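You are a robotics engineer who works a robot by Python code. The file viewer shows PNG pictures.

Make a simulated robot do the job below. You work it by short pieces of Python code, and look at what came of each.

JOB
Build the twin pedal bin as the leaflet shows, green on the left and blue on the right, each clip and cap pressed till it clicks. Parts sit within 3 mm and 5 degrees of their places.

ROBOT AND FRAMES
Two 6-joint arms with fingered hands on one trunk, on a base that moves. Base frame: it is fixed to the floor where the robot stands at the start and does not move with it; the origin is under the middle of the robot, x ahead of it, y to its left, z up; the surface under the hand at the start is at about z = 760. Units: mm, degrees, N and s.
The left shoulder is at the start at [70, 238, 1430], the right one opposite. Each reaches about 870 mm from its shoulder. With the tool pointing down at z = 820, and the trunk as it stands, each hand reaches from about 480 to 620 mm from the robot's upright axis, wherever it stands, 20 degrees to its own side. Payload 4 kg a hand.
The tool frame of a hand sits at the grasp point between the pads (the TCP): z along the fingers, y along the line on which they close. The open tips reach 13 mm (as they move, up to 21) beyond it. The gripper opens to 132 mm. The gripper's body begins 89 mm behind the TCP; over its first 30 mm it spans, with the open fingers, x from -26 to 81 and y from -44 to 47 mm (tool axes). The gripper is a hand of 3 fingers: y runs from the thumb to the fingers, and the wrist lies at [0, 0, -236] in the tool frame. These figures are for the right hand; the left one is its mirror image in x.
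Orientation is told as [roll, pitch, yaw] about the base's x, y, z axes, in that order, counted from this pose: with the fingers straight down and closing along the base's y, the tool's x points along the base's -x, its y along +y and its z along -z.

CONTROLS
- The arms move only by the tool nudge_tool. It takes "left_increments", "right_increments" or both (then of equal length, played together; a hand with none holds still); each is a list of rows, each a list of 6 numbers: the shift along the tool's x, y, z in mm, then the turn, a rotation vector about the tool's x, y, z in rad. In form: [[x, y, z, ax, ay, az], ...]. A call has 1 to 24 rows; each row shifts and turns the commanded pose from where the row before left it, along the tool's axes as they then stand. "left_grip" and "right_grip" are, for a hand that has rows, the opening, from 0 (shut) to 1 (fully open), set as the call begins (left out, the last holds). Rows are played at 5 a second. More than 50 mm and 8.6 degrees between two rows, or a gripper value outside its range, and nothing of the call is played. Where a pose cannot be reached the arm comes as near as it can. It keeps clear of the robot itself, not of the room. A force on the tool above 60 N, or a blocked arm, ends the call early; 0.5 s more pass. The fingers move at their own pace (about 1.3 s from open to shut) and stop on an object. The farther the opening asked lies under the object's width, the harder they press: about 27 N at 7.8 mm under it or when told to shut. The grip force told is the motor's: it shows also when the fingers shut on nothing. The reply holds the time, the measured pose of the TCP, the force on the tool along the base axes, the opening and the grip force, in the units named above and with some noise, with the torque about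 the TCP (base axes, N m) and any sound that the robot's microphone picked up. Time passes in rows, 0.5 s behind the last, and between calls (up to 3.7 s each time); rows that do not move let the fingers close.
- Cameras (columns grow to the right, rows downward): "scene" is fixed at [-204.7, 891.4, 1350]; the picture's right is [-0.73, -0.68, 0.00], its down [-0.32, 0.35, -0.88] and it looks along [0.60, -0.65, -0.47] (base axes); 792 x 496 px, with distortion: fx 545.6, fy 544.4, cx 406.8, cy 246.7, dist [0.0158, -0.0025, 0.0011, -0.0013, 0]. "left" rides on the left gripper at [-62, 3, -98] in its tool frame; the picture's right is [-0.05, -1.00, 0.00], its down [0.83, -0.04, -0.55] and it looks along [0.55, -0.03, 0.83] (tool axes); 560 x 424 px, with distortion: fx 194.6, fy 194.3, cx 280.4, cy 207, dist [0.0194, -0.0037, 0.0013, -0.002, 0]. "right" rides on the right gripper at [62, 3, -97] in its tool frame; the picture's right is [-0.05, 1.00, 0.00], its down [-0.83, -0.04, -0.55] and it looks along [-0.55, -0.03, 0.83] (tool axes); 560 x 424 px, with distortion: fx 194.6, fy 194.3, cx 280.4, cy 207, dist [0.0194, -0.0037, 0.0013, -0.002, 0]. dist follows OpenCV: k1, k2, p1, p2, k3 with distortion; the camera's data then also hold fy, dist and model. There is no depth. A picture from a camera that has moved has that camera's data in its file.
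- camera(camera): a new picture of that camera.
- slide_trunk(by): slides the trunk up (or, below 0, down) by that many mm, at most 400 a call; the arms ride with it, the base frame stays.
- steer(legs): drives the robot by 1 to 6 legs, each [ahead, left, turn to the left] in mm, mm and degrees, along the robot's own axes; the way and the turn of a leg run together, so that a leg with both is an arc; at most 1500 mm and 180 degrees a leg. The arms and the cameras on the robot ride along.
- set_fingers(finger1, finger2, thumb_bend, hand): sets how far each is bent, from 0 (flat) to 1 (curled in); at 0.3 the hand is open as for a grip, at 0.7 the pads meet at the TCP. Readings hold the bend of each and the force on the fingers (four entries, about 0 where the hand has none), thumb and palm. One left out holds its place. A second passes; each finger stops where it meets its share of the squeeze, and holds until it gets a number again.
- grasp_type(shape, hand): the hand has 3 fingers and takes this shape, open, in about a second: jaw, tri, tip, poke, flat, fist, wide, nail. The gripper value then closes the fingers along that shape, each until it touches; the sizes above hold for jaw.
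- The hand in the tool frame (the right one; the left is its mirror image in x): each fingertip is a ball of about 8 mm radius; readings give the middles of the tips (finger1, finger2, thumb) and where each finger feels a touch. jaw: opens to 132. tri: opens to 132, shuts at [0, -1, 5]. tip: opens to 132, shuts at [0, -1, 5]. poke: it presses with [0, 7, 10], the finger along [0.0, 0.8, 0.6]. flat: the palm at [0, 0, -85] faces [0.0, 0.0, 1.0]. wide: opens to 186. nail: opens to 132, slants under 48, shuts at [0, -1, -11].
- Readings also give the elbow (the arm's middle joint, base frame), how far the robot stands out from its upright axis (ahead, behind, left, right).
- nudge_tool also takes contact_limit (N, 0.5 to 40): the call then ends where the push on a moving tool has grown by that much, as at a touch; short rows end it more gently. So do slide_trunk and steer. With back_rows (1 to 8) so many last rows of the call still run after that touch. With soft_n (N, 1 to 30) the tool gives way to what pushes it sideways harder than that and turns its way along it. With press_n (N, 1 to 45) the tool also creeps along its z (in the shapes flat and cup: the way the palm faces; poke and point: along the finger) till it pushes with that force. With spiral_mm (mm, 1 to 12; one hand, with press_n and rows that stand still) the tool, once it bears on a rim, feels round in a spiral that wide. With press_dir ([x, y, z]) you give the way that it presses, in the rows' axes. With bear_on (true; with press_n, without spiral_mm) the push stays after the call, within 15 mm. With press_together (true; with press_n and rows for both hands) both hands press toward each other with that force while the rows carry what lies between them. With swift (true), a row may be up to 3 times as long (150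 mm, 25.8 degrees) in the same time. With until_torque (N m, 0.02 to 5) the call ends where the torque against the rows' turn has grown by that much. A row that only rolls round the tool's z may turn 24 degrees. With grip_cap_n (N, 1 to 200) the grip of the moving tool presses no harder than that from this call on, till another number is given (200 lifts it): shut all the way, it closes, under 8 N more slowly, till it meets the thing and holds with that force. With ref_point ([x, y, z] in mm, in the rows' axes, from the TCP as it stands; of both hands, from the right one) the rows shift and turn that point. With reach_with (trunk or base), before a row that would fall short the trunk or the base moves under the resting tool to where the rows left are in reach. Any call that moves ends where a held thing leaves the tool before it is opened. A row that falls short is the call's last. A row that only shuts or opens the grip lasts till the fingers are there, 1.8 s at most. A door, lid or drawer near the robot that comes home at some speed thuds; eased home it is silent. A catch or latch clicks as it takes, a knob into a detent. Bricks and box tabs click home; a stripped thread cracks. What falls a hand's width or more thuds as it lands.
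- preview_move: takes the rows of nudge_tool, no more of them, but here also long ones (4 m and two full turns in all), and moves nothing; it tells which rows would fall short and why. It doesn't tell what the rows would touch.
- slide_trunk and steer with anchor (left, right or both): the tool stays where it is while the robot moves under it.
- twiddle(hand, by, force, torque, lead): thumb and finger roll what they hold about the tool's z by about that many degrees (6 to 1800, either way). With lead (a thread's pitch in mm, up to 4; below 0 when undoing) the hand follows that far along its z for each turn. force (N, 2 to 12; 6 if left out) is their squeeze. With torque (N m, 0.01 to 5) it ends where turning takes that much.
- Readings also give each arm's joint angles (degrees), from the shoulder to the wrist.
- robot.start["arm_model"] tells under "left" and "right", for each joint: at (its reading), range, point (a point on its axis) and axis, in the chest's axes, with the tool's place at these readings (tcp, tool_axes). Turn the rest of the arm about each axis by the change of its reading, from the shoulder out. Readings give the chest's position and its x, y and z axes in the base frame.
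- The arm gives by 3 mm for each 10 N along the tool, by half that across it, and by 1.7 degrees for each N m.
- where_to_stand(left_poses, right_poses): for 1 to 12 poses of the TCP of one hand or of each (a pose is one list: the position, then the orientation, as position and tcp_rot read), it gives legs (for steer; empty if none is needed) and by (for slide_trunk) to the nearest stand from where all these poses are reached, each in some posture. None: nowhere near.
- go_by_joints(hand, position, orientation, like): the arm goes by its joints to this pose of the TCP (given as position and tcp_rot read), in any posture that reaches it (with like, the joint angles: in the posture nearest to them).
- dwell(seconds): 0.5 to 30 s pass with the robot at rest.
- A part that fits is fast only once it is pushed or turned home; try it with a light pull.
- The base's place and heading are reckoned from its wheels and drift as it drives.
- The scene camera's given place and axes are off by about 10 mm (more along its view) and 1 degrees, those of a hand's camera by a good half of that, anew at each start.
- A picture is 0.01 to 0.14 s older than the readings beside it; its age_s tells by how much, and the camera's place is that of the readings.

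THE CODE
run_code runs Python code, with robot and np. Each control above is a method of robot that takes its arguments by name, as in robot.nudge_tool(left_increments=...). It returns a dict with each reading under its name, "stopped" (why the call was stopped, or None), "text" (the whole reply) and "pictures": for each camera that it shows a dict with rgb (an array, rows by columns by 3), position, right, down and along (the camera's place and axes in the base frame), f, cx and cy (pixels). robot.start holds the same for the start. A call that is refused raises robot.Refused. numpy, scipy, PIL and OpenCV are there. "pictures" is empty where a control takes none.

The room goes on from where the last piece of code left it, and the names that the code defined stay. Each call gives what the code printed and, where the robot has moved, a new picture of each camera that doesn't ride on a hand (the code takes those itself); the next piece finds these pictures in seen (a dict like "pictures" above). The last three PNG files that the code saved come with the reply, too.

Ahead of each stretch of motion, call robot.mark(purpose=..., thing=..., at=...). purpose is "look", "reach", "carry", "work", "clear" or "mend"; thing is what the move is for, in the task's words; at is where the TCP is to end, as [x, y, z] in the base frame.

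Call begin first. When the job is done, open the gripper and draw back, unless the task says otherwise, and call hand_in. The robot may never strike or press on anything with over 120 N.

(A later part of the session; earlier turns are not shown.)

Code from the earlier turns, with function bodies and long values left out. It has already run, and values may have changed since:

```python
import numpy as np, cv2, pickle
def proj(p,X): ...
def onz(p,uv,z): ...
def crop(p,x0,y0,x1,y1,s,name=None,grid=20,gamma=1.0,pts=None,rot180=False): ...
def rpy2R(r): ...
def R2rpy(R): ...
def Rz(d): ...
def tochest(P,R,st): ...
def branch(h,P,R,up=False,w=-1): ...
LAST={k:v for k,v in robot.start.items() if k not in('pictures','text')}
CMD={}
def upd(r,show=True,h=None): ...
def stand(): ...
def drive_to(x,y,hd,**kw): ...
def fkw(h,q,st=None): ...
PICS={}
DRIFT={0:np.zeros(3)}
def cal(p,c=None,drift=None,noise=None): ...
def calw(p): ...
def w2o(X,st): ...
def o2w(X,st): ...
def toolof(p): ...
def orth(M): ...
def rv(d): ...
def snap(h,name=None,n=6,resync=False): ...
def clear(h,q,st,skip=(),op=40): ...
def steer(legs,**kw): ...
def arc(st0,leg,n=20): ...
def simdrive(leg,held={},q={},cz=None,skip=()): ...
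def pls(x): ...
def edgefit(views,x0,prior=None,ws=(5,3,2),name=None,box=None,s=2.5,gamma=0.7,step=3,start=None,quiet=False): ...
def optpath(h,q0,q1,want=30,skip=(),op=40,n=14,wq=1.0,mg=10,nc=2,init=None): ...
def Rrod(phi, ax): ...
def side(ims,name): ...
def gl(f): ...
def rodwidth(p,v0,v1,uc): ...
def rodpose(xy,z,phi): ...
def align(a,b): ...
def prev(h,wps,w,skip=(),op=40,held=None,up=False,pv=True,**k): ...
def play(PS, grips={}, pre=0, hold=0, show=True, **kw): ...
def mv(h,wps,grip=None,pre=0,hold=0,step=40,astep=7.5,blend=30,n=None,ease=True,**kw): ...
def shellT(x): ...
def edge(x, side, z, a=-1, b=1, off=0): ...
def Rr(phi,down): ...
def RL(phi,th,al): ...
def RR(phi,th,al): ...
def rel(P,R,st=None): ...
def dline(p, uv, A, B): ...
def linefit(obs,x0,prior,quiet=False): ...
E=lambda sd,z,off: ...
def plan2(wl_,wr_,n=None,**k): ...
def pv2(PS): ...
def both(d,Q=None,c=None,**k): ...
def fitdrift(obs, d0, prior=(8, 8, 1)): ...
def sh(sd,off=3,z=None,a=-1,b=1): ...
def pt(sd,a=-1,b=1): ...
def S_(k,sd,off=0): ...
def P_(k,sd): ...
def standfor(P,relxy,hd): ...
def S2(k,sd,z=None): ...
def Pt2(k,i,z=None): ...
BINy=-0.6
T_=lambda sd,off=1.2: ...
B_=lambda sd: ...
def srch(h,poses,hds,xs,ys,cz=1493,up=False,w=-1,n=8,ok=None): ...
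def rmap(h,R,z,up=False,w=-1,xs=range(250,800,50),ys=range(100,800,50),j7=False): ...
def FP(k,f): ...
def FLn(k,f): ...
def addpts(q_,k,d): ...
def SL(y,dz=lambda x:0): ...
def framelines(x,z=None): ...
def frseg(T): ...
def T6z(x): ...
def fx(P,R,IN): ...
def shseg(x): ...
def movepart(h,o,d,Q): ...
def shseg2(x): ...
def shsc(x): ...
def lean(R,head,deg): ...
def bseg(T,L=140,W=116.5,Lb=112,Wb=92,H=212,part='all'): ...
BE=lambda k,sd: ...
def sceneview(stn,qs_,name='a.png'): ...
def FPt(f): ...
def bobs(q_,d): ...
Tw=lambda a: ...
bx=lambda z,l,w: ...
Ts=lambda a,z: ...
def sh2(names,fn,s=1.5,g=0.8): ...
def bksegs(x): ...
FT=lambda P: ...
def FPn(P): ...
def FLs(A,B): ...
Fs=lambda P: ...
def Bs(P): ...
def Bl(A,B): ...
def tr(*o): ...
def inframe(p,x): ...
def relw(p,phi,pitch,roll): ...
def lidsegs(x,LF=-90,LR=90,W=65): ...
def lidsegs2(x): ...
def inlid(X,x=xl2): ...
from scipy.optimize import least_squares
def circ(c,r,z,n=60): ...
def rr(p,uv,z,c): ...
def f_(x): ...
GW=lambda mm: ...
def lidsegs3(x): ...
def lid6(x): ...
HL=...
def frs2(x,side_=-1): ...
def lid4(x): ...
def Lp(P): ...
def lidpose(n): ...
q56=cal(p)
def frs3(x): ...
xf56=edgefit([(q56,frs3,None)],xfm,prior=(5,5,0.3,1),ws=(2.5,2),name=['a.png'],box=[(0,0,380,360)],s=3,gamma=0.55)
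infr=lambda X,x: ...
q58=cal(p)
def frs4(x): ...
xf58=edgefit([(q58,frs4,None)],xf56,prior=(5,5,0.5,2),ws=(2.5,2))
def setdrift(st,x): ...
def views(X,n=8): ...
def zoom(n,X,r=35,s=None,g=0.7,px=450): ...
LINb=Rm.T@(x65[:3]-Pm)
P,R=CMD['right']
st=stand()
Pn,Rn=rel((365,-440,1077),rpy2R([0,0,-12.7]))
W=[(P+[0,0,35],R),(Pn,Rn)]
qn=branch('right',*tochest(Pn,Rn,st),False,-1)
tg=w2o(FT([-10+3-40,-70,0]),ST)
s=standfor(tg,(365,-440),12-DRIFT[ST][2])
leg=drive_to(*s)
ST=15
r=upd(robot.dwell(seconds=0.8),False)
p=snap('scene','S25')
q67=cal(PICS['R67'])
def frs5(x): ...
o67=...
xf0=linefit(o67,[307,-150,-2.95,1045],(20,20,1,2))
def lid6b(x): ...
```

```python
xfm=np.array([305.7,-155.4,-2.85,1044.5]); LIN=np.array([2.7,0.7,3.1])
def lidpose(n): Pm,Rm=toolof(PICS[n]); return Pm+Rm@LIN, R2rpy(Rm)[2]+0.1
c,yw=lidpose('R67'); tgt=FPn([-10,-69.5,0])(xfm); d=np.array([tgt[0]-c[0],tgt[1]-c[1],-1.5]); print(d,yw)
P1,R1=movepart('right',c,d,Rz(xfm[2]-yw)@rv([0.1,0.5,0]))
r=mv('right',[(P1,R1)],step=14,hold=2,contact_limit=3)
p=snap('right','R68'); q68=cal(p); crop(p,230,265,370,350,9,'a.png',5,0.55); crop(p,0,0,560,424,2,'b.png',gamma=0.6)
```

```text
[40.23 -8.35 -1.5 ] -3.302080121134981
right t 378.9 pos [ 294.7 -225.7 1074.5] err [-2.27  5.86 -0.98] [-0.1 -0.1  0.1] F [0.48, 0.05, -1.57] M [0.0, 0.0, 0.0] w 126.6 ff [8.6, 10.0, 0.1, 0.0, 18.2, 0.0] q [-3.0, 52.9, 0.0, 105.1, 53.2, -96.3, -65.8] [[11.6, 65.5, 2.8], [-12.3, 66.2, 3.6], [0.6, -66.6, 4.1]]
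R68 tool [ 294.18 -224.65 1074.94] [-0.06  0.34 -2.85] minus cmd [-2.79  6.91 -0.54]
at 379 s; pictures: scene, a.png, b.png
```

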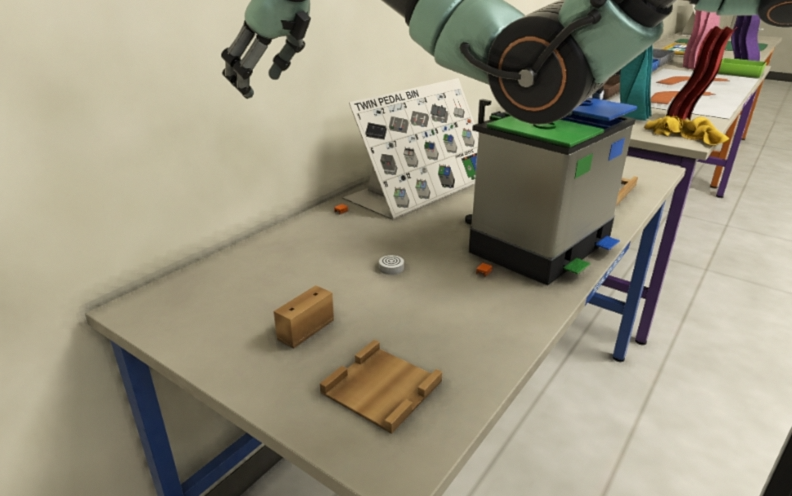

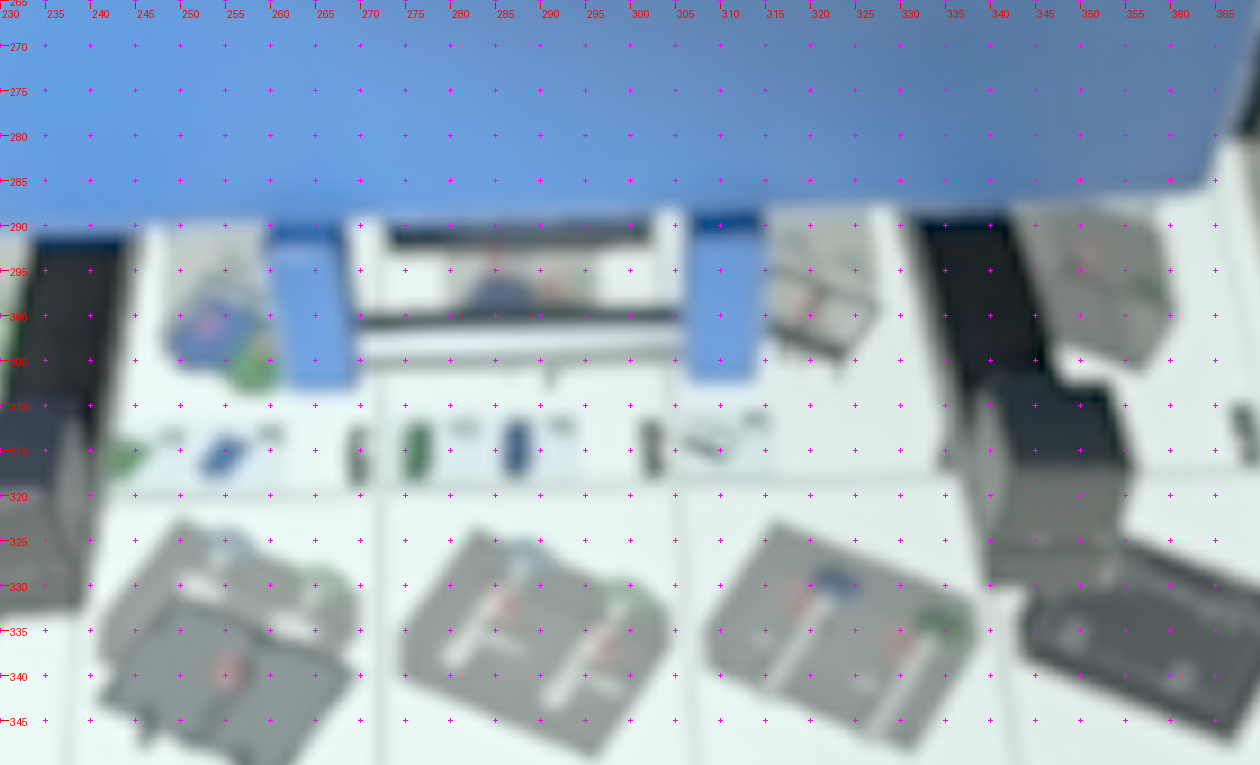

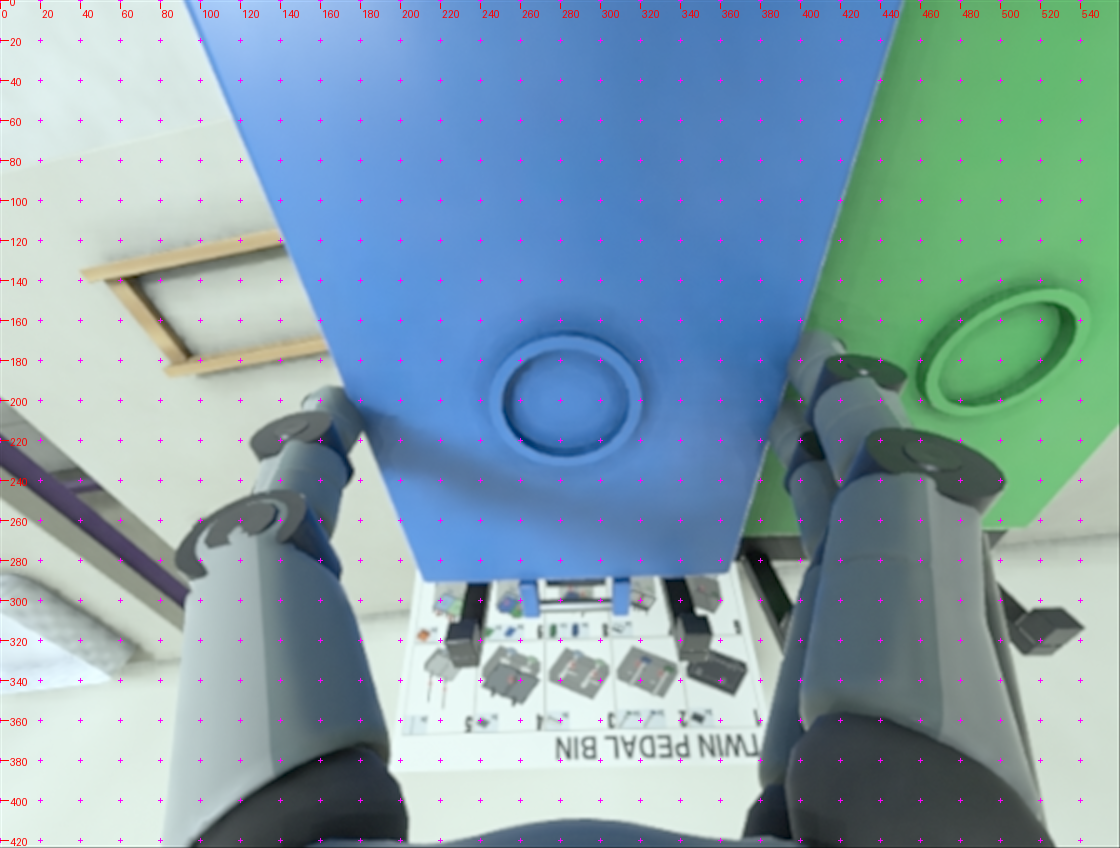

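```python
def ringsegs(T,c,r,z,a0=0,a1=360,n=24):
    th=np.radians(np.linspace(a0,a1,n+1)); P=[T([c[0]+r*np.cos(t),c[1]+r*np.sin(t),z]) for t in th]; return list(zip(P[:-1],P[1:]))
f58=inframe(q58,xf58)
print('ring pts in frame',[onz(f58,u,12).round(1).tolist() for u in [(253.3,174.5),(312.3,173),(282.7,146),(282.7,201.7)]])
crop(q68,450,135,560,330,6,'a.png',10,0.6); crop(q58,240,135,330,215,10,'b.png',5,0.8)
```

```text
ring pts in frame [[-10.5, 49.4, 12.0], [-9.5, 93.1, 12.0], [-30.4, 72.1, 12.0], [14.4, 70.1, 12.0]]
at 379 s; pictures: a.png, b.png
```

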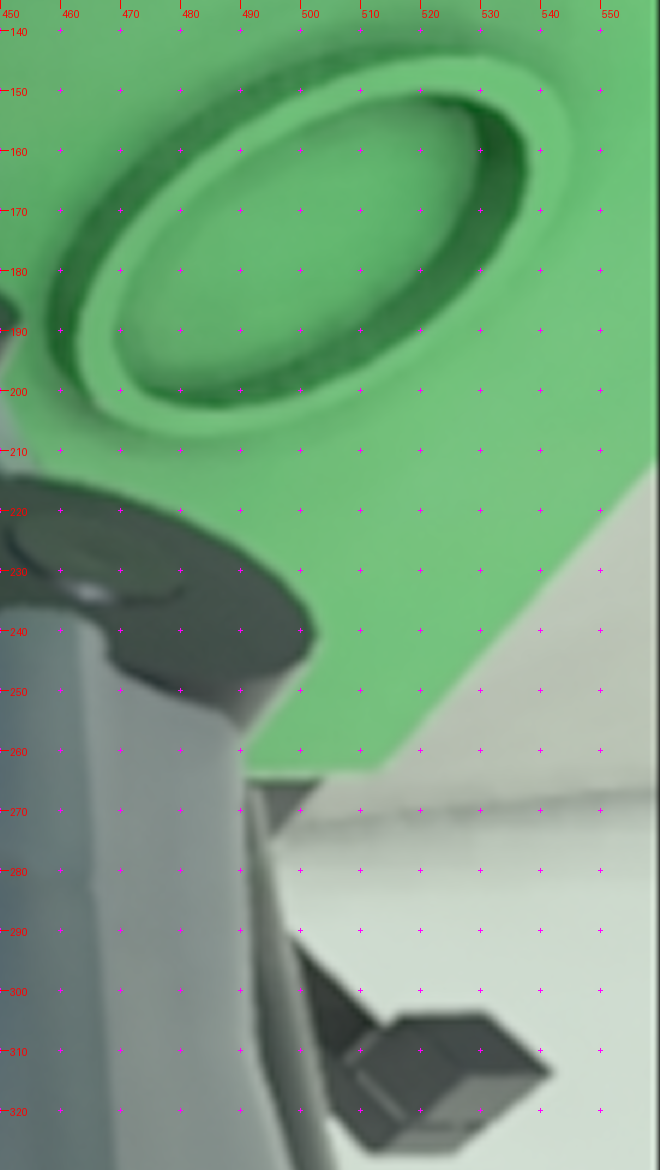

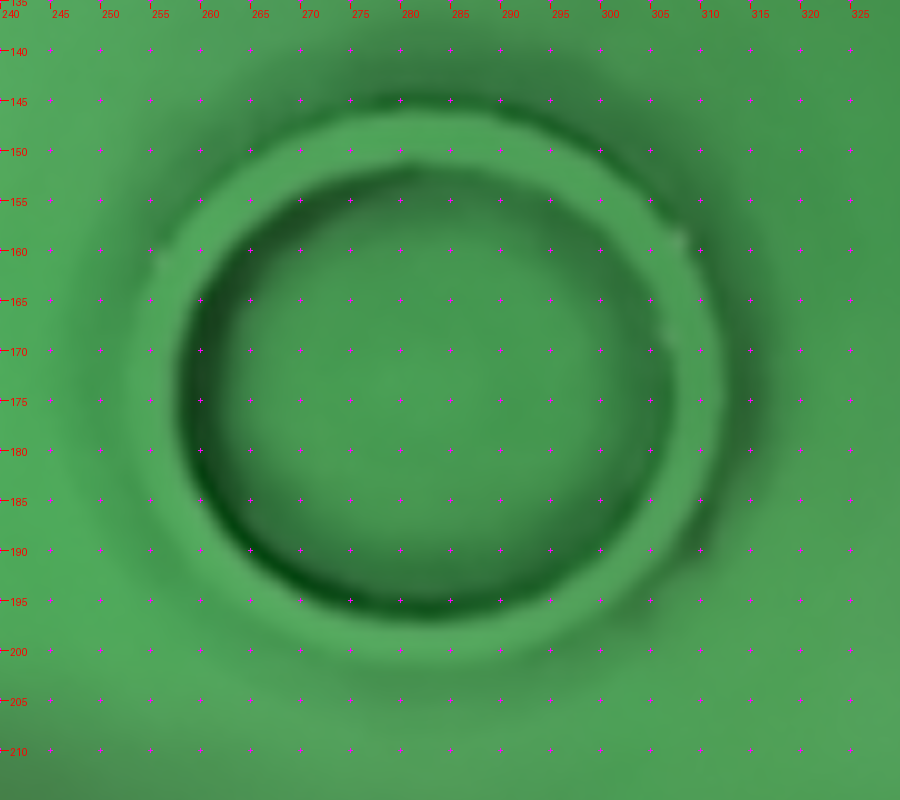

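```python
ri58=[(257.5,174.5),(307.7,174),(282,151.2),(282.5,197.2),(264.3,158),(300,157.3),(264.7,190.8),(300.7,189.6)]
X=np.array([onz(f58,u,12) for u in ri58]); s_=least_squares(lambda c:np.hypot(X[:,0]-c[0],X[:,1]-c[1])-c[2],[-8,71,18]); rc=s_.x; print(rc)
ri68=[(538.2,163),(520,150.7),(468.8,191),(485,203.2),(515,190),(530,177.5),(490,163.5),(478,175)]
def f_(x):
    fq=inframe(q68,x); out=[(np.hypot(*(onz(fq,u,12)[:2]-rc[:2]))-rc[2])/0.5 for u in ri68]
    out+=list((proj(fq,np.array([107.2,-85,12.5]))[0]-(272.7,292.9))/0.4)+list((proj(fq,np.array([107.2,-55,12.5]))[0]-(302.4,292.1))/0.4)
    out+=list((proj(fq,np.array([82.1+0.2,136.6,7.4]))[0]-(514,263.3))/0.7)+[dline(fq,(559,211.5),np.array([15,136.8,7.4]),np.array([55,136.7,7.4]))/0.7]
    return np.r_[out,(x[2]+2.85)/0.3]
s_=least_squares(f_,xfm); xf68=s_.x; print(xf68,s_.fun.round(1),np.sqrt(np.diag(np.linalg.inv(s_.jac.T@s_.jac))))
Pm,Rm=toolof(PICS['R68']); e=R2rpy(Rm); x=edgefit([(q68,lid6b,None)],[*(Pm+Rm@LIN),0,0,e[2]],prior=(3,3,3,0.3,2,2),ws=(3,2)); print(Rm.T@(x[:3]-Pm),x[3:],infr(x[:3],xf68),infr(T6z(x)([110,0,0]),xf68))
Pm,Rm=toolof(PICS['R56']); e=R2rpy(Rm); x=edgefit([(q56,lid6b,None)],[*(Pm+Rm@[4.3,1,3.8]),0,0,e[2]],prior=(3,3,3,0.3,2,2),ws=(3,2)); print(Rm.T@(x[:3]-Pm),x[3:],infr(x[:3],xf56),infr(T6z(x)([110,0,0]),xf56))
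```

```text
[-8.43 70.96 18.64]
[ 304.38 -154.3    -3.01 1044.9 ] [ 2.   0.  -1.7 -0.7 -4.5 -1.2 -3.9 -5.   0.3 -1.3  1.4 -1.5  0.7  2.7  4.2 -0.5] [0.3  0.28 0.12 0.24]
fit [ 290.94 -223.69 1071.61    0.14   -0.05   -2.79] +- [0.38 0.14 0.09 0.17 0.09 0.06] [(0, 0, 13, -0.1, 0.3), (0, 1, 12, -0.2, 0.3), (0, 2, 36, 0.0, 0.1), (0, 3, 39, 0.0, 0.0), (0, 4, 17, 0.0, 0.1), (0, 5, 17, -0.0, 0.0)]
[3.27 0.8  3.34] [ 0.14 -0.05 -2.79] [ -9.78 -70.01  26.71] [100.22 -69.59  26.79]
fit [ 301.61  -79.88 1070.25    0.07   -0.16   -3.22] +- [0.39 0.15 0.09 0.19 0.09 0.06] [(0, 0, 13, -0.1, 0.7), (0, 1, 12, -0.2, 0.3), (0, 2, 35, 0.0, 0.0), (0, 3, 39, -0.0, 0.1), (0, 4, 17, -0.0, 0.0), (0, 5, 17, 0.0, 0.1)]
[2.82 0.25 4.7 ] [ 0.07 -0.16 -3.22] [-8.72 69.05 22.98] [101.28  68.89  23.28]
at 379 s; pictures: none, as the robot has not moved
```

```python
P,R=CMD['right']
ps=[(P+[0.3*a/5,0,-d],rv([0,a,0])@R) for d,a in [(1.5,0.7),(3,1.4),(4.3,2.1),(5.5,2.8),(6.5,3.4),(7.5,4.0),(8.3,4.5),(9.3,4.8),(10.5,4.8),(11.5,4.8)]]
r=play({'right':ps},contact_limit=2)
r=upd(robot.dwell(seconds=0.5),False); print(r['right_mean force'],r['right_moment'],r['right_position'],r.get('right_touch'),r['right_finger forces'])
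p=snap('right','R69'); q69=cal(p); crop(p,230,265,370,350,9,'a.png',5,0.55); crop(p,0,0,560,424,2,'b.png',gamma=0.6)
print(infr(lidpose('R69')[0],xf68))
```

```text
right t 381.3 pos [ 295.8 -226.4 1067. ] err [-1.46  5.16  3.02] [-0.2 -0.2 -0. ] F [1.2, 0.4, -1.2] M [0.01, 0.01, -0.01] w 126.6 ff [8.6, 10.1, 0.1, 0.0, 18.4, 0.0] q [2.0, 47.3, 0.0, 100.0, 49.3, -103.5, -70.1] [[12.2, 66.0, 2.9], [-11.5, 66.3, 3.2], [0.8, -65.7, 3.1]]
STOPPED stopped in row 9 (right hand): the force on the tool changed by as much as was asked; the commanded pose now lies on the row's line, as far along as the tool got
[0.68, 0.42, -1.19] [-0.02, -0.02, 0.0] [295.8, -226.3, 1067.0] [[11.2, 66.6, 3.2], [-11.8, 65.9, 3.1], [0.2, -66.2, 3.0]] [8.6, 10.1, 0.0, 0.1, 18.4, 0.0]
R69 tool [ 295.49 -226.16 1066.22] [-0.42  4.96 -2.96] minus cmd [-0.13  0.16 -0.4 ]
[ -8.07 -71.56  18.46]
at 382 s; pictures: scene, a.png, b.png
```

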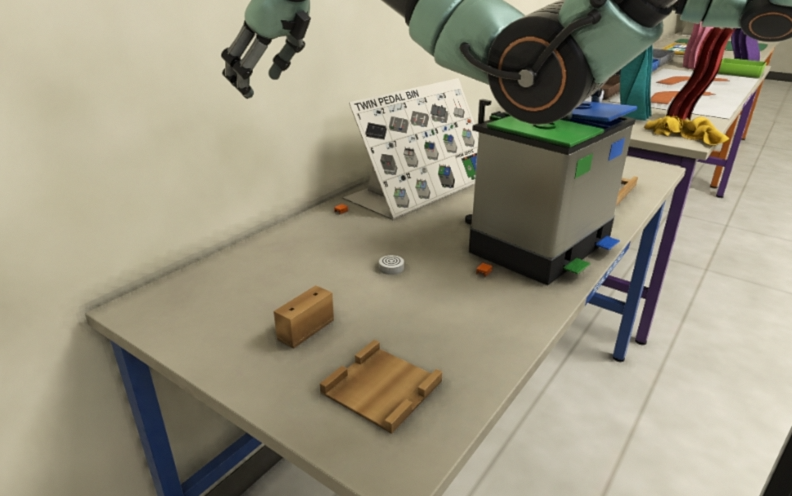

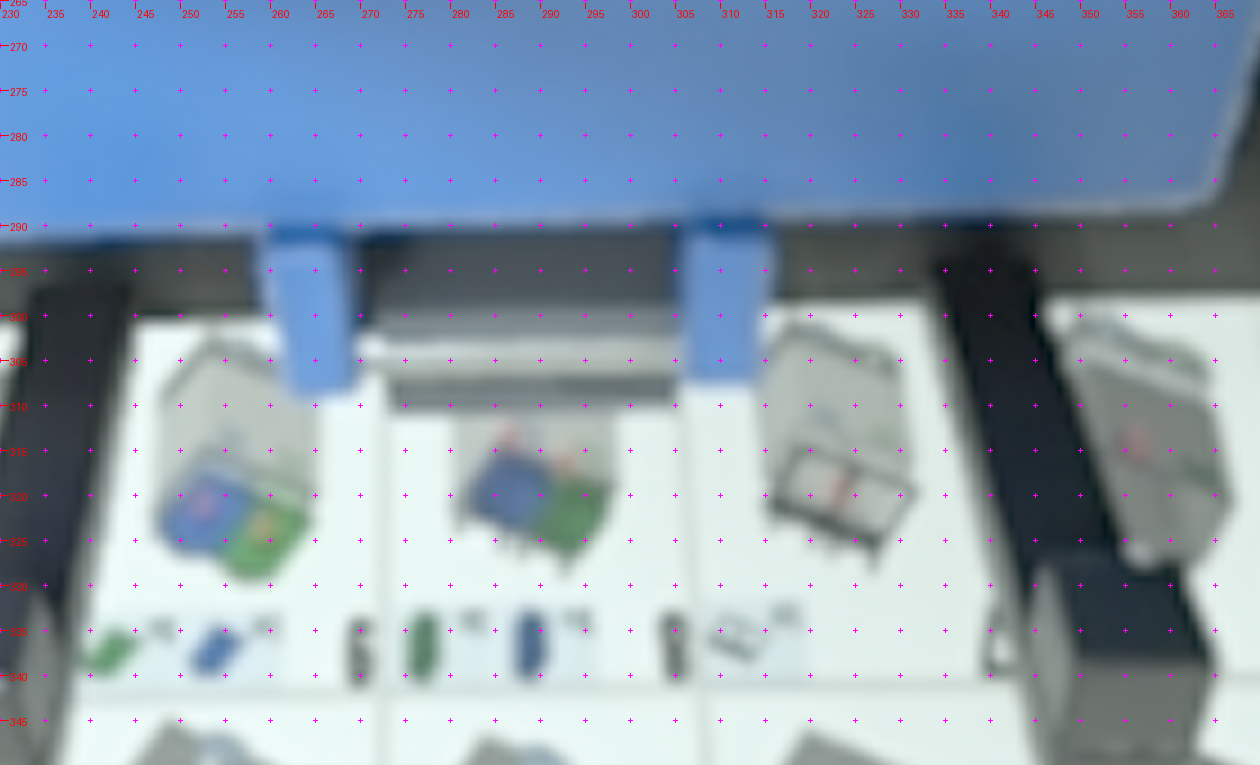

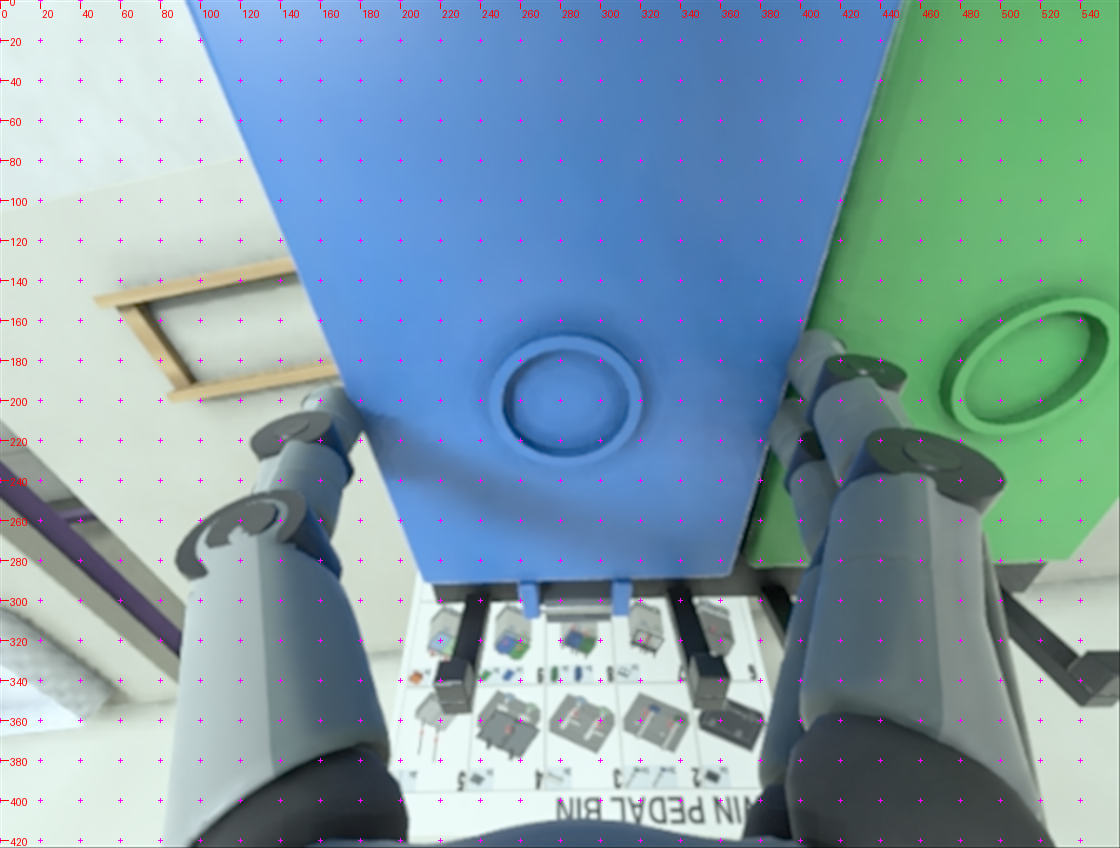

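```python
P,R=CMD['right']
ps=[(P+[-0.7,0.9,-d],R) for d in [0.8,1.6,2.4,3.2,4.0]]
r=play({'right':ps},contact_limit=2.5)
r=upd(robot.dwell(seconds=0.5),False); print(r['right_mean force'],r['right_moment'],r['right_position'],r.get('right_touch'),r['right_finger forces'])
p=snap('right','R70'); q70=cal(p); crop(p,230,265,370,350,9,'a.png',5,0.55)
print(infr(lidpose('R70')[0],xf68))
```

```text
right t 382.8 pos [ 295.6 -225.9 1066.9] err [ 0.69 -0.48  4.28] [0.  0.1 0.1] F [2.1, -0.2, -0.3] M [0.01, -0.03, -0.05] w 126.6 ff [8.5, 10.3, 0.0, 0.0, 18.6, 0.1] q [1.9, 47.3, 0.0, 100.1, 49.4, -103.4, -69.9] [[12.1, 65.6, 2.6], [-12.0, 65.8, 3.0], [-0.4, -65.8, 2.9]]
STOPPED stopped in row 3 (right hand): the force on the tool changed by as much as was asked; the commanded pose now lies on the row's line, as far along as the tool got
[1.52, -0.07, -1.53] [0.05, -0.02, -0.05] [295.6, -225.9, 1066.9] [[11.4, 66.1, 3.0], [-11.7, 66.7, 3.2], [0.4, -65.9, 3.2]] [8.5, 10.1, 0.0, 0.1, 18.6, 0.0]
R70 tool [ 295.3  -225.81 1066.24] [-0.41  4.94 -3.03] minus cmd [-0.16  0.04 -0.29]
[ -8.27 -71.22  18.48]
at 383 s; pictures: scene, a.png
```

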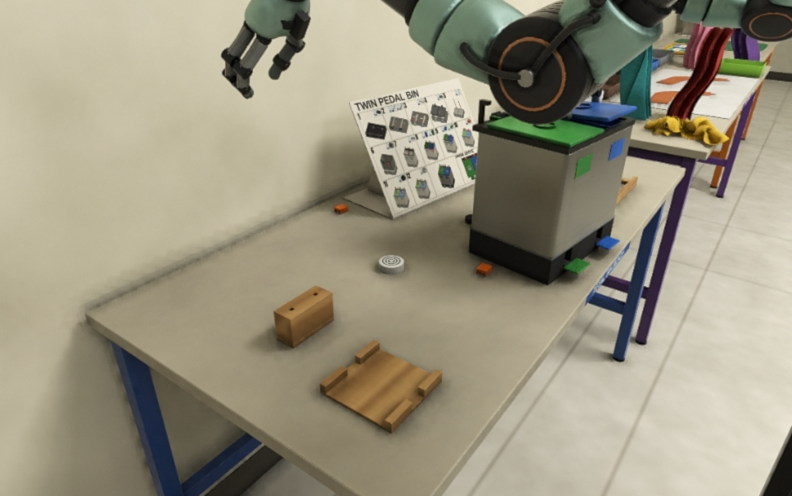

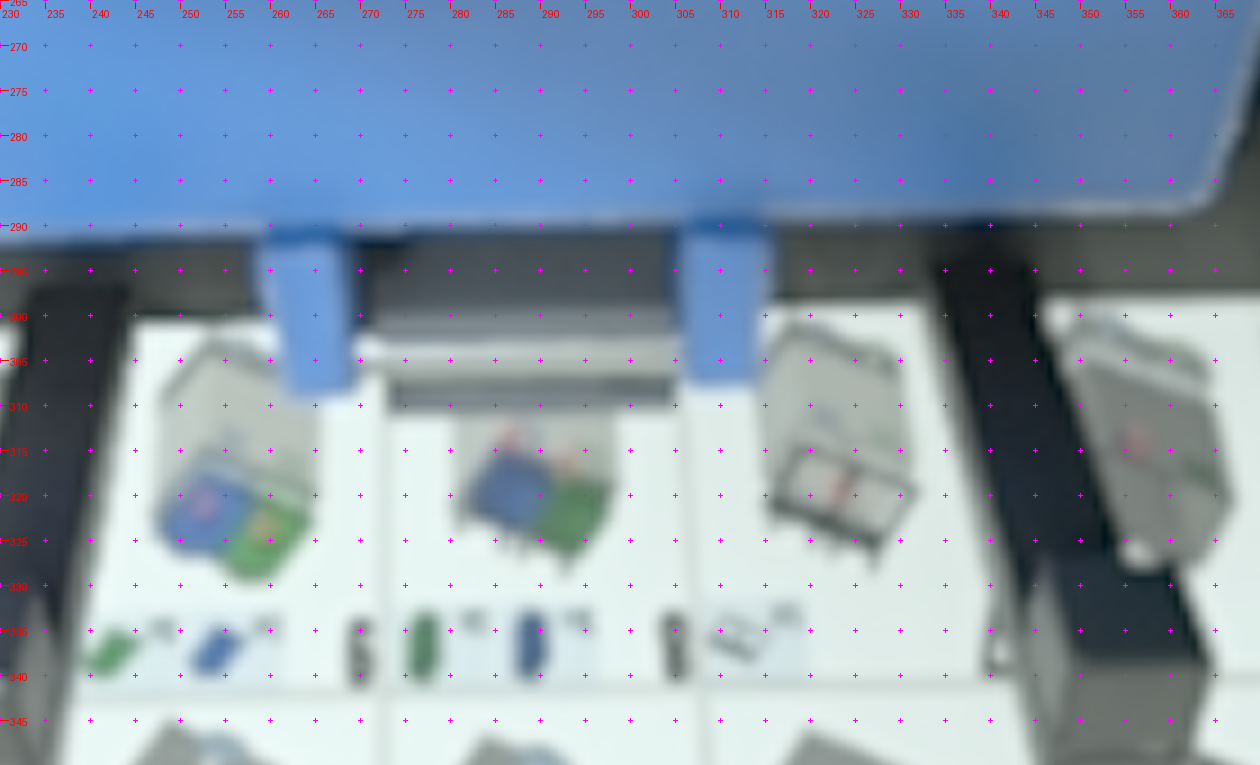

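```python
P,R=CMD['right']
robot.mark(purpose='clear',thing='blue lid',at=list(map(float,P+[0,0,30])))
R1=rpy2R([0,0,-2.9])
r=play({'right':[(P+[0.5,0,0.3],R),(P+[0.5,0,0.8],R),(P+[0.5,0,1.5],R),(P+[0.5,0,6],R),(P+[0.5,0,16],orth(R+R1)),(P+[0.5,0,26],R1)]},{'right':GW(140)})
p=snap('right','R71'); q71=cal(p); crop(p,0,0,560,424,2.4,'a.png',gamma=0.6); p=snap('scene','S26'); crop(p,480,90,650,170,7,'c.png',10,gamma=0.6)
```

```text
right t 390.5 pos [ 294.3 -225.2 1091.7] err [-1.66  0.65 -0.82] [0.1 0.1 0.1] F [0.6, 0.5, 0.6] M [0.02, -0.02, -0.02] w 134.8 ff [0.0, 0.0, 0.1, 0.0, 0.0, 0.0] q [-3.2, 56.0, 0.0, 107.1, 56.4, -96.2, -63.6] 
R71 tool [ 294.26 -225.76 1092.99] [ 0.01  0.01 -2.85] minus cmd [-1.7   0.08  0.47]
at 390 s; pictures: scene, a.png, c.png
```

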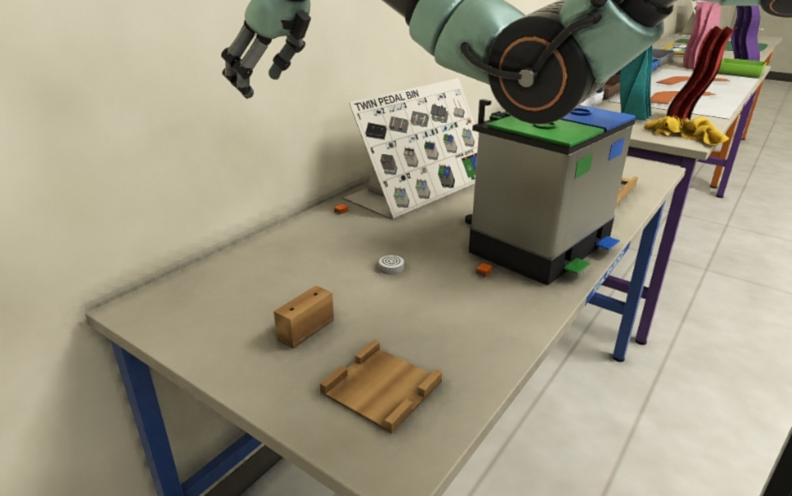

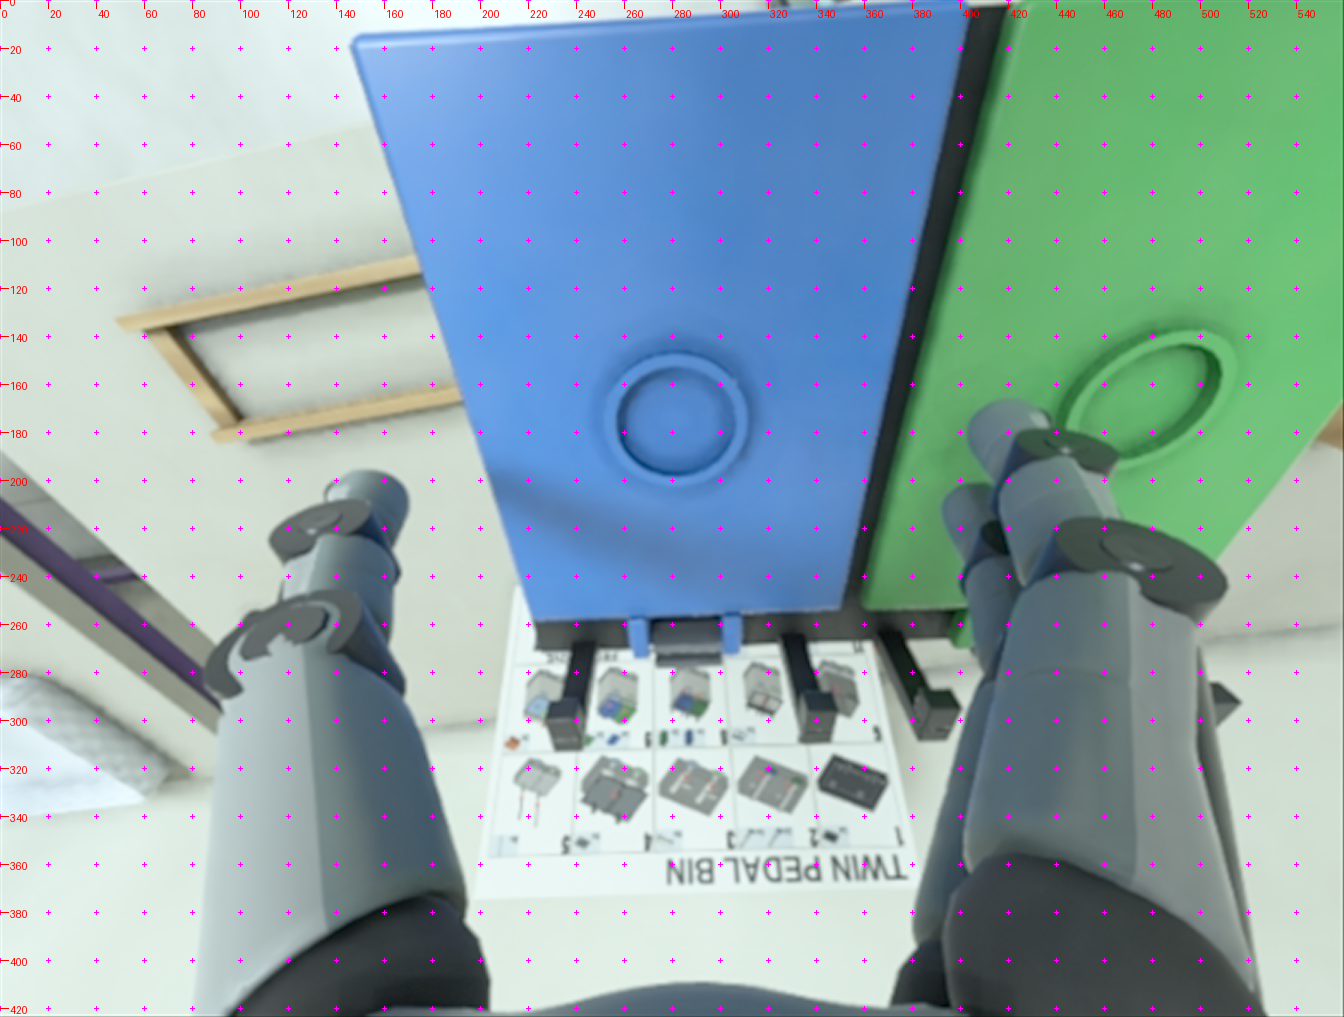

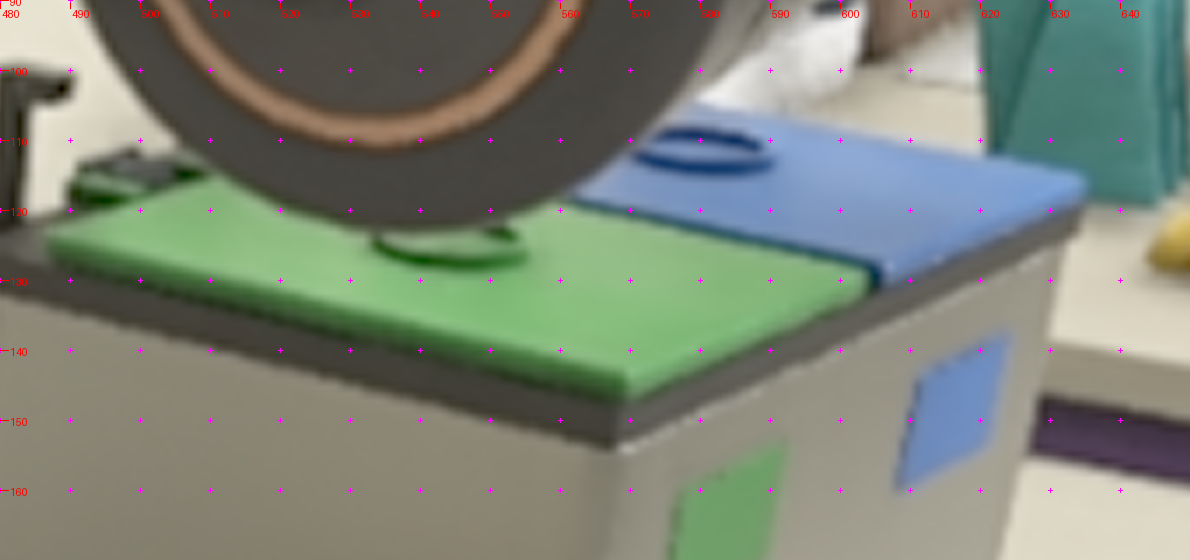

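```python
def frs6(x):
    T=lambda P:Rz(x[2])@np.array(P,float)+[x[0],x[1],x[3]]
    S=[([109.8,-138,0],[109.8,-126,0]),([109.8,-108,0],[109.8,-98,0]),([109.8,-12,0],[109.8,12,0]),([90,-140,0],[108,-140,0]),([107.2,-82,12.5],[107.2,-58,12.5]),([-10,136.8,7.4],[55,136.8,7.4]),([82.1,10,7.4],[82.1,40,7.4]),([-100,-3,0],[-100,4,0])]
    return [(T(a),T(b)) for a,b in S]+ringsegs(T,rc,rc[2],12,0,200,5)
xf71=edgefit([(q71,frs6,None)],xf68,prior=(3,3,0.3,1),ws=(2,1.5))
xb71=edgefit([(q71,lidsegs3,None)],[292,-225,1052,-2.9],prior=(5,5,2,2),ws=(4,2.5,2)); print('blue lid in frame',infr(xb71[:3],xf71),xb71[3]-xf71[2])
setdrift(15,xf71)
w6=calw(PICS['L6']); w2_=calw(PICS['L2'])
for nm,a,b in [('c1',(387.8,185.5),(365.2,164.5)),('c2',(417,183),(387.7,164.5)),('c3',(412.5,202),(383,180)),('c4',(385,205),(362.3,180.8))]:
    print(nm,onz(w6,a,774).round(1),onz(w2_,b,774).round(1))
print('feet',onz(w6,(384.3,181),760).round(1),onz(w6,(410.5,178.3),760).round(1),onz(w2_,(361.8,161.5),760).round(1),onz(w2_,(384,161.3),760).round(1))
w8=calw(PICS['R8']); print('B',[onz(w8,u,774).round(1).tolist() for u in [(326,121.5),(346,122),(344.5,137.5),(324.8,137)]])
```

```text
fit [ 304.23 -155.45   -2.92 1046.74] +- [0.17 0.21 0.09 0.16] [(0, 0, 4, 0.1, 0.1), (0, 1, 3, -0.1, 0.1), (0, 2, 8, -0.0, 0.1), (0, 3, 3, 0.1, 0.1), (0, 4, 6, -0.4, 0.4), (0, 5, 2, -0.2, 0.2), (0, 6, 10, 0.3, 0.3), (0, 8, 7, -0.7, 0.7), (0, 9, 8, -0.1, 0.4), (0, 10, 6, -0.0, 0.3), (0, 11, 5, 0.1, 0.7), (0, 12, 7, -0.6, 0.7)]
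fit [ 291.35 -225.81 1053.27   -3.19] +- [0.06 0.09 0.12 0.08] [(0, 0, 51, 0.1, 0.1), (0, 1, 11, -0.2, 0.2), (0, 2, 10, 0.3, 0.3), (0, 3, 66, -0.2, 0.2), (0, 4, 65, 0.2, 0.2)]
blue lid in frame [ -9.28 -70.92   6.53] -0.27865900546793076
[11.43 28.76  2.32]
c1 [334.   46.2 774. ] [335.3  45.8 774. ]
c2 [330.2  73.4 774. ] [331.4  73.1 774. ]
c3 [351.1  77.2 774. ] [352.   76.5 774. ]
c4 [355.9  50.5 774. ] [356.9  50.6 774. ]
feet [335.   49.6 760. ] [330.9  75.4 760. ] [336.5  47.1 760. ] [332.2  75.3 760. ]
B [[797.3, 78.3, 774.0], [797.4, 49.6, 774.0], [774.5, 49.6, 774.0], [774.1, 77.9, 774.0]]
at 390 s; pictures: none, as the robot has not moved
```

```python
RcA=lean(rpy2R([0,0,9.5-90]),9.5-90,7); PcA=np.array([343.3,61.7,775]); print(RcA[:,2],RcA[:,1],RcA[:,0])
RbL=lean(rpy2R([0,0,BINy-90]),BINy-90,7); PbL=FT([100,70,1062]); PbR=FT([100,-70,1062]); print(PbL,PbR)
def baseok(x,y,hd,m=35):
    Q=Rz(hd)[:2,:2].T
    for L in [(120,570),(304,-841)]:
        v=np.abs(Q@(np.array(L)-[x,y]))-[235,200]
        if np.linalg.norm(np.maximum(v,0))<25+m: return False
    for c in [(-60,65),(-60,-65),(-200,65),(-200,-65)]:
        p=Rz(hd)[:2,:2]@c+[x,y]
        if p[0]>140+(135-p[1])*0.129-m and -900<p[1]<650: return False
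    return True
poses=[(PcA,RcA),(PcA+[0,10,300],RcA),(PbL,RbL),(PbL+[0,0,25],RbL),(PbL,rpy2R([0,0,BINy-90]))]
res=srch('right',poses,[0,5,10,15,20,25],range(-240,-60,20),range(160,460,20),ok=baseok,n=14)
print(o2w([*stand()[:2],0],ST))
```

```text
[ 0.02 -0.12 -0.99] [0.99 0.17 0.  ] [-0.16  0.98 -0.12]
[ 417.63  -58.35 1062.  ] [ 416.16 -198.34 1062.  ]
[(29.1, -140.0, 400.0, 20.0), (26.1, -140.0, 380.0, 20.0), (25.5, -180.0, 360.0, 25.0), (24.1, -160.0, 400.0, 20.0), (23.7, -180.0, 380.0, 25.0), (23.0, -120.0, 360.0, 20.0), (22.5, -180.0, 340.0, 25.0), (21.7, -160.0, 420.0, 20.0), (20.9, -160.0, 380.0, 20.0), (19.1, -160.0, 320.0, 25.0), (18.7, -200.0, 340.0, 25.0), (18.5, -140.0, 360.0, 20.0), (18.0, -200.0, 360.0, 25.0), (17.2, -180.0, 380.0, 20.0)]
[-173.96  160.65    0.  ]
at 390 s; pictures: none, as the robot has not moved
```

```python
def odomstand(x,y,hd): p=w2o([x,y,0],ST); return (p[0],p[1],hd-DRIFT[ST][2])
s=odomstand(-163,372,22); leg=drive_to(*s); print(s,leg,baseok(-163,372,22,50))
def simw(leg,held={},q={},cz=None,skip=(),op={}):
    # like simdrive, in world coordinates
    s0=stand(); s0=s0[:3]+(cz or s0[3],); best={}
    for s in arc(s0,leg):
        p=o2w([s[0],s[1],0],ST); s=(p[0],p[1],s[2]+DRIFT[ST][2],s[3])
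        best['base']=best.get('base',True) and baseok(*s[:3],20)
        for h in ['left','right']:
            qq=np.array(q.get(h,LAST[h+'_joint angles'])); c=clear(h,qq,s,skip,op=op.get(h,LAST[h+'_gripper_width'])); best[h]=min(best.get(h,(999,)),c)
    print(best,np.round(s,1))
simw(leg)
```

```text
(np.float64(-155.10422983952168), np.float64(362.83738433885975), np.float64(19.683818881312263)) [71.70918651947558, 199.4264755493436, 10.383818881312266] True
{'base': True, 'left': (311, 'wall', 'cam'), 'right': (14, 'posts', 'dist')} [-163.   372.    22.  1492.1]
at 390 s; pictures: none, as the robot has not moved
```

```python
srch('right',poses,[23],[-185],[372])
s=odomstand(-185,372,23); leg=drive_to(*s); simw(leg)
robot.mark(purpose='reach',thing='orange hinge clip',at=[343,62,775])
r=steer([[float(v) for v in leg]]); ST=16; DRIFT[16]=DRIFT[15].copy()
r=upd(robot.dwell(seconds=0.8),False); print(stand())
p=snap('right','R72'); crop(p,0,0,560,424,2.4,'a.png',gamma=0.6); p=snap('scene','S27')
```

```text
[(20.8, -185.0, 372.0, 23.0)]
{'base': True, 'left': (313, 'wall', 'dist'), 'right': (27, 'posts', 'dist')} [-185.   372.    23.  1492.1]
time: 392.8 | left_position: [438.0, 755.3, 1186.0] | left_tcp_rot: [-8.7, -35.2, 22.4] | left_force: [-0.6, 0.2, 0.6] | left_moment: [0.01, -0.01, 0.01] | left_gripper_width: 44.9 | left_grasp_force: 0.1 | left_finger forces: [0.1, 0.1, 0.1, 0.1, 0.0, 0.0] | left_fingertips: [[-12.2, 29.7, 5.1], [12.4, 29.7, 5.3], [0.0, -31.8, 3.6]] | left_joint angles: [36.7, -9.2, 0.0, 81.2, -1.4, -82.4, 91.7] | right_position: [358.7, 91.9, 1093.1] | right_tcp_rot: [-0.1, 0.2, 8.6] | right_force: [-0.1, -0.2, 0.3] | right_moment: [0.02, -0.05, -0.02] | right_gripper_width: 134.8 | right_grasp_force: 0.1 | right_finger forces: [0.0, 0.0, 0.1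, 0.1, 0.0, 0.0] | right_fingertips: [[12.1, 78.0, 2.4], [-12.0, 77.8, 3.2], [-0.5, -78.6, 1.8]] | right_joint angles: [-3.2, 56.0, 0.0, 107.0, 56.4, -96.2, -63.6] | robot x, y, heading: [-179.2, 369.1, 20.8] | chest position: [-176.9, 370.3, 1492.1]
   left meas-cmd [-4.47  4.87 -1.93] [ 0.1  -0.07  0.19]
   right meas-cmd [ 1.44 -0.66  0.58] [-0.13  0.18  0.  ]
(-179.2, 368.9, 20.8, 1492.7)
R72 tool [ 359.56   91.98 1092.1 ] [0.   0.   8.66] minus cmd [ 2.3  -0.57 -0.42]
at 394 s; pictures: scene, a.png
```

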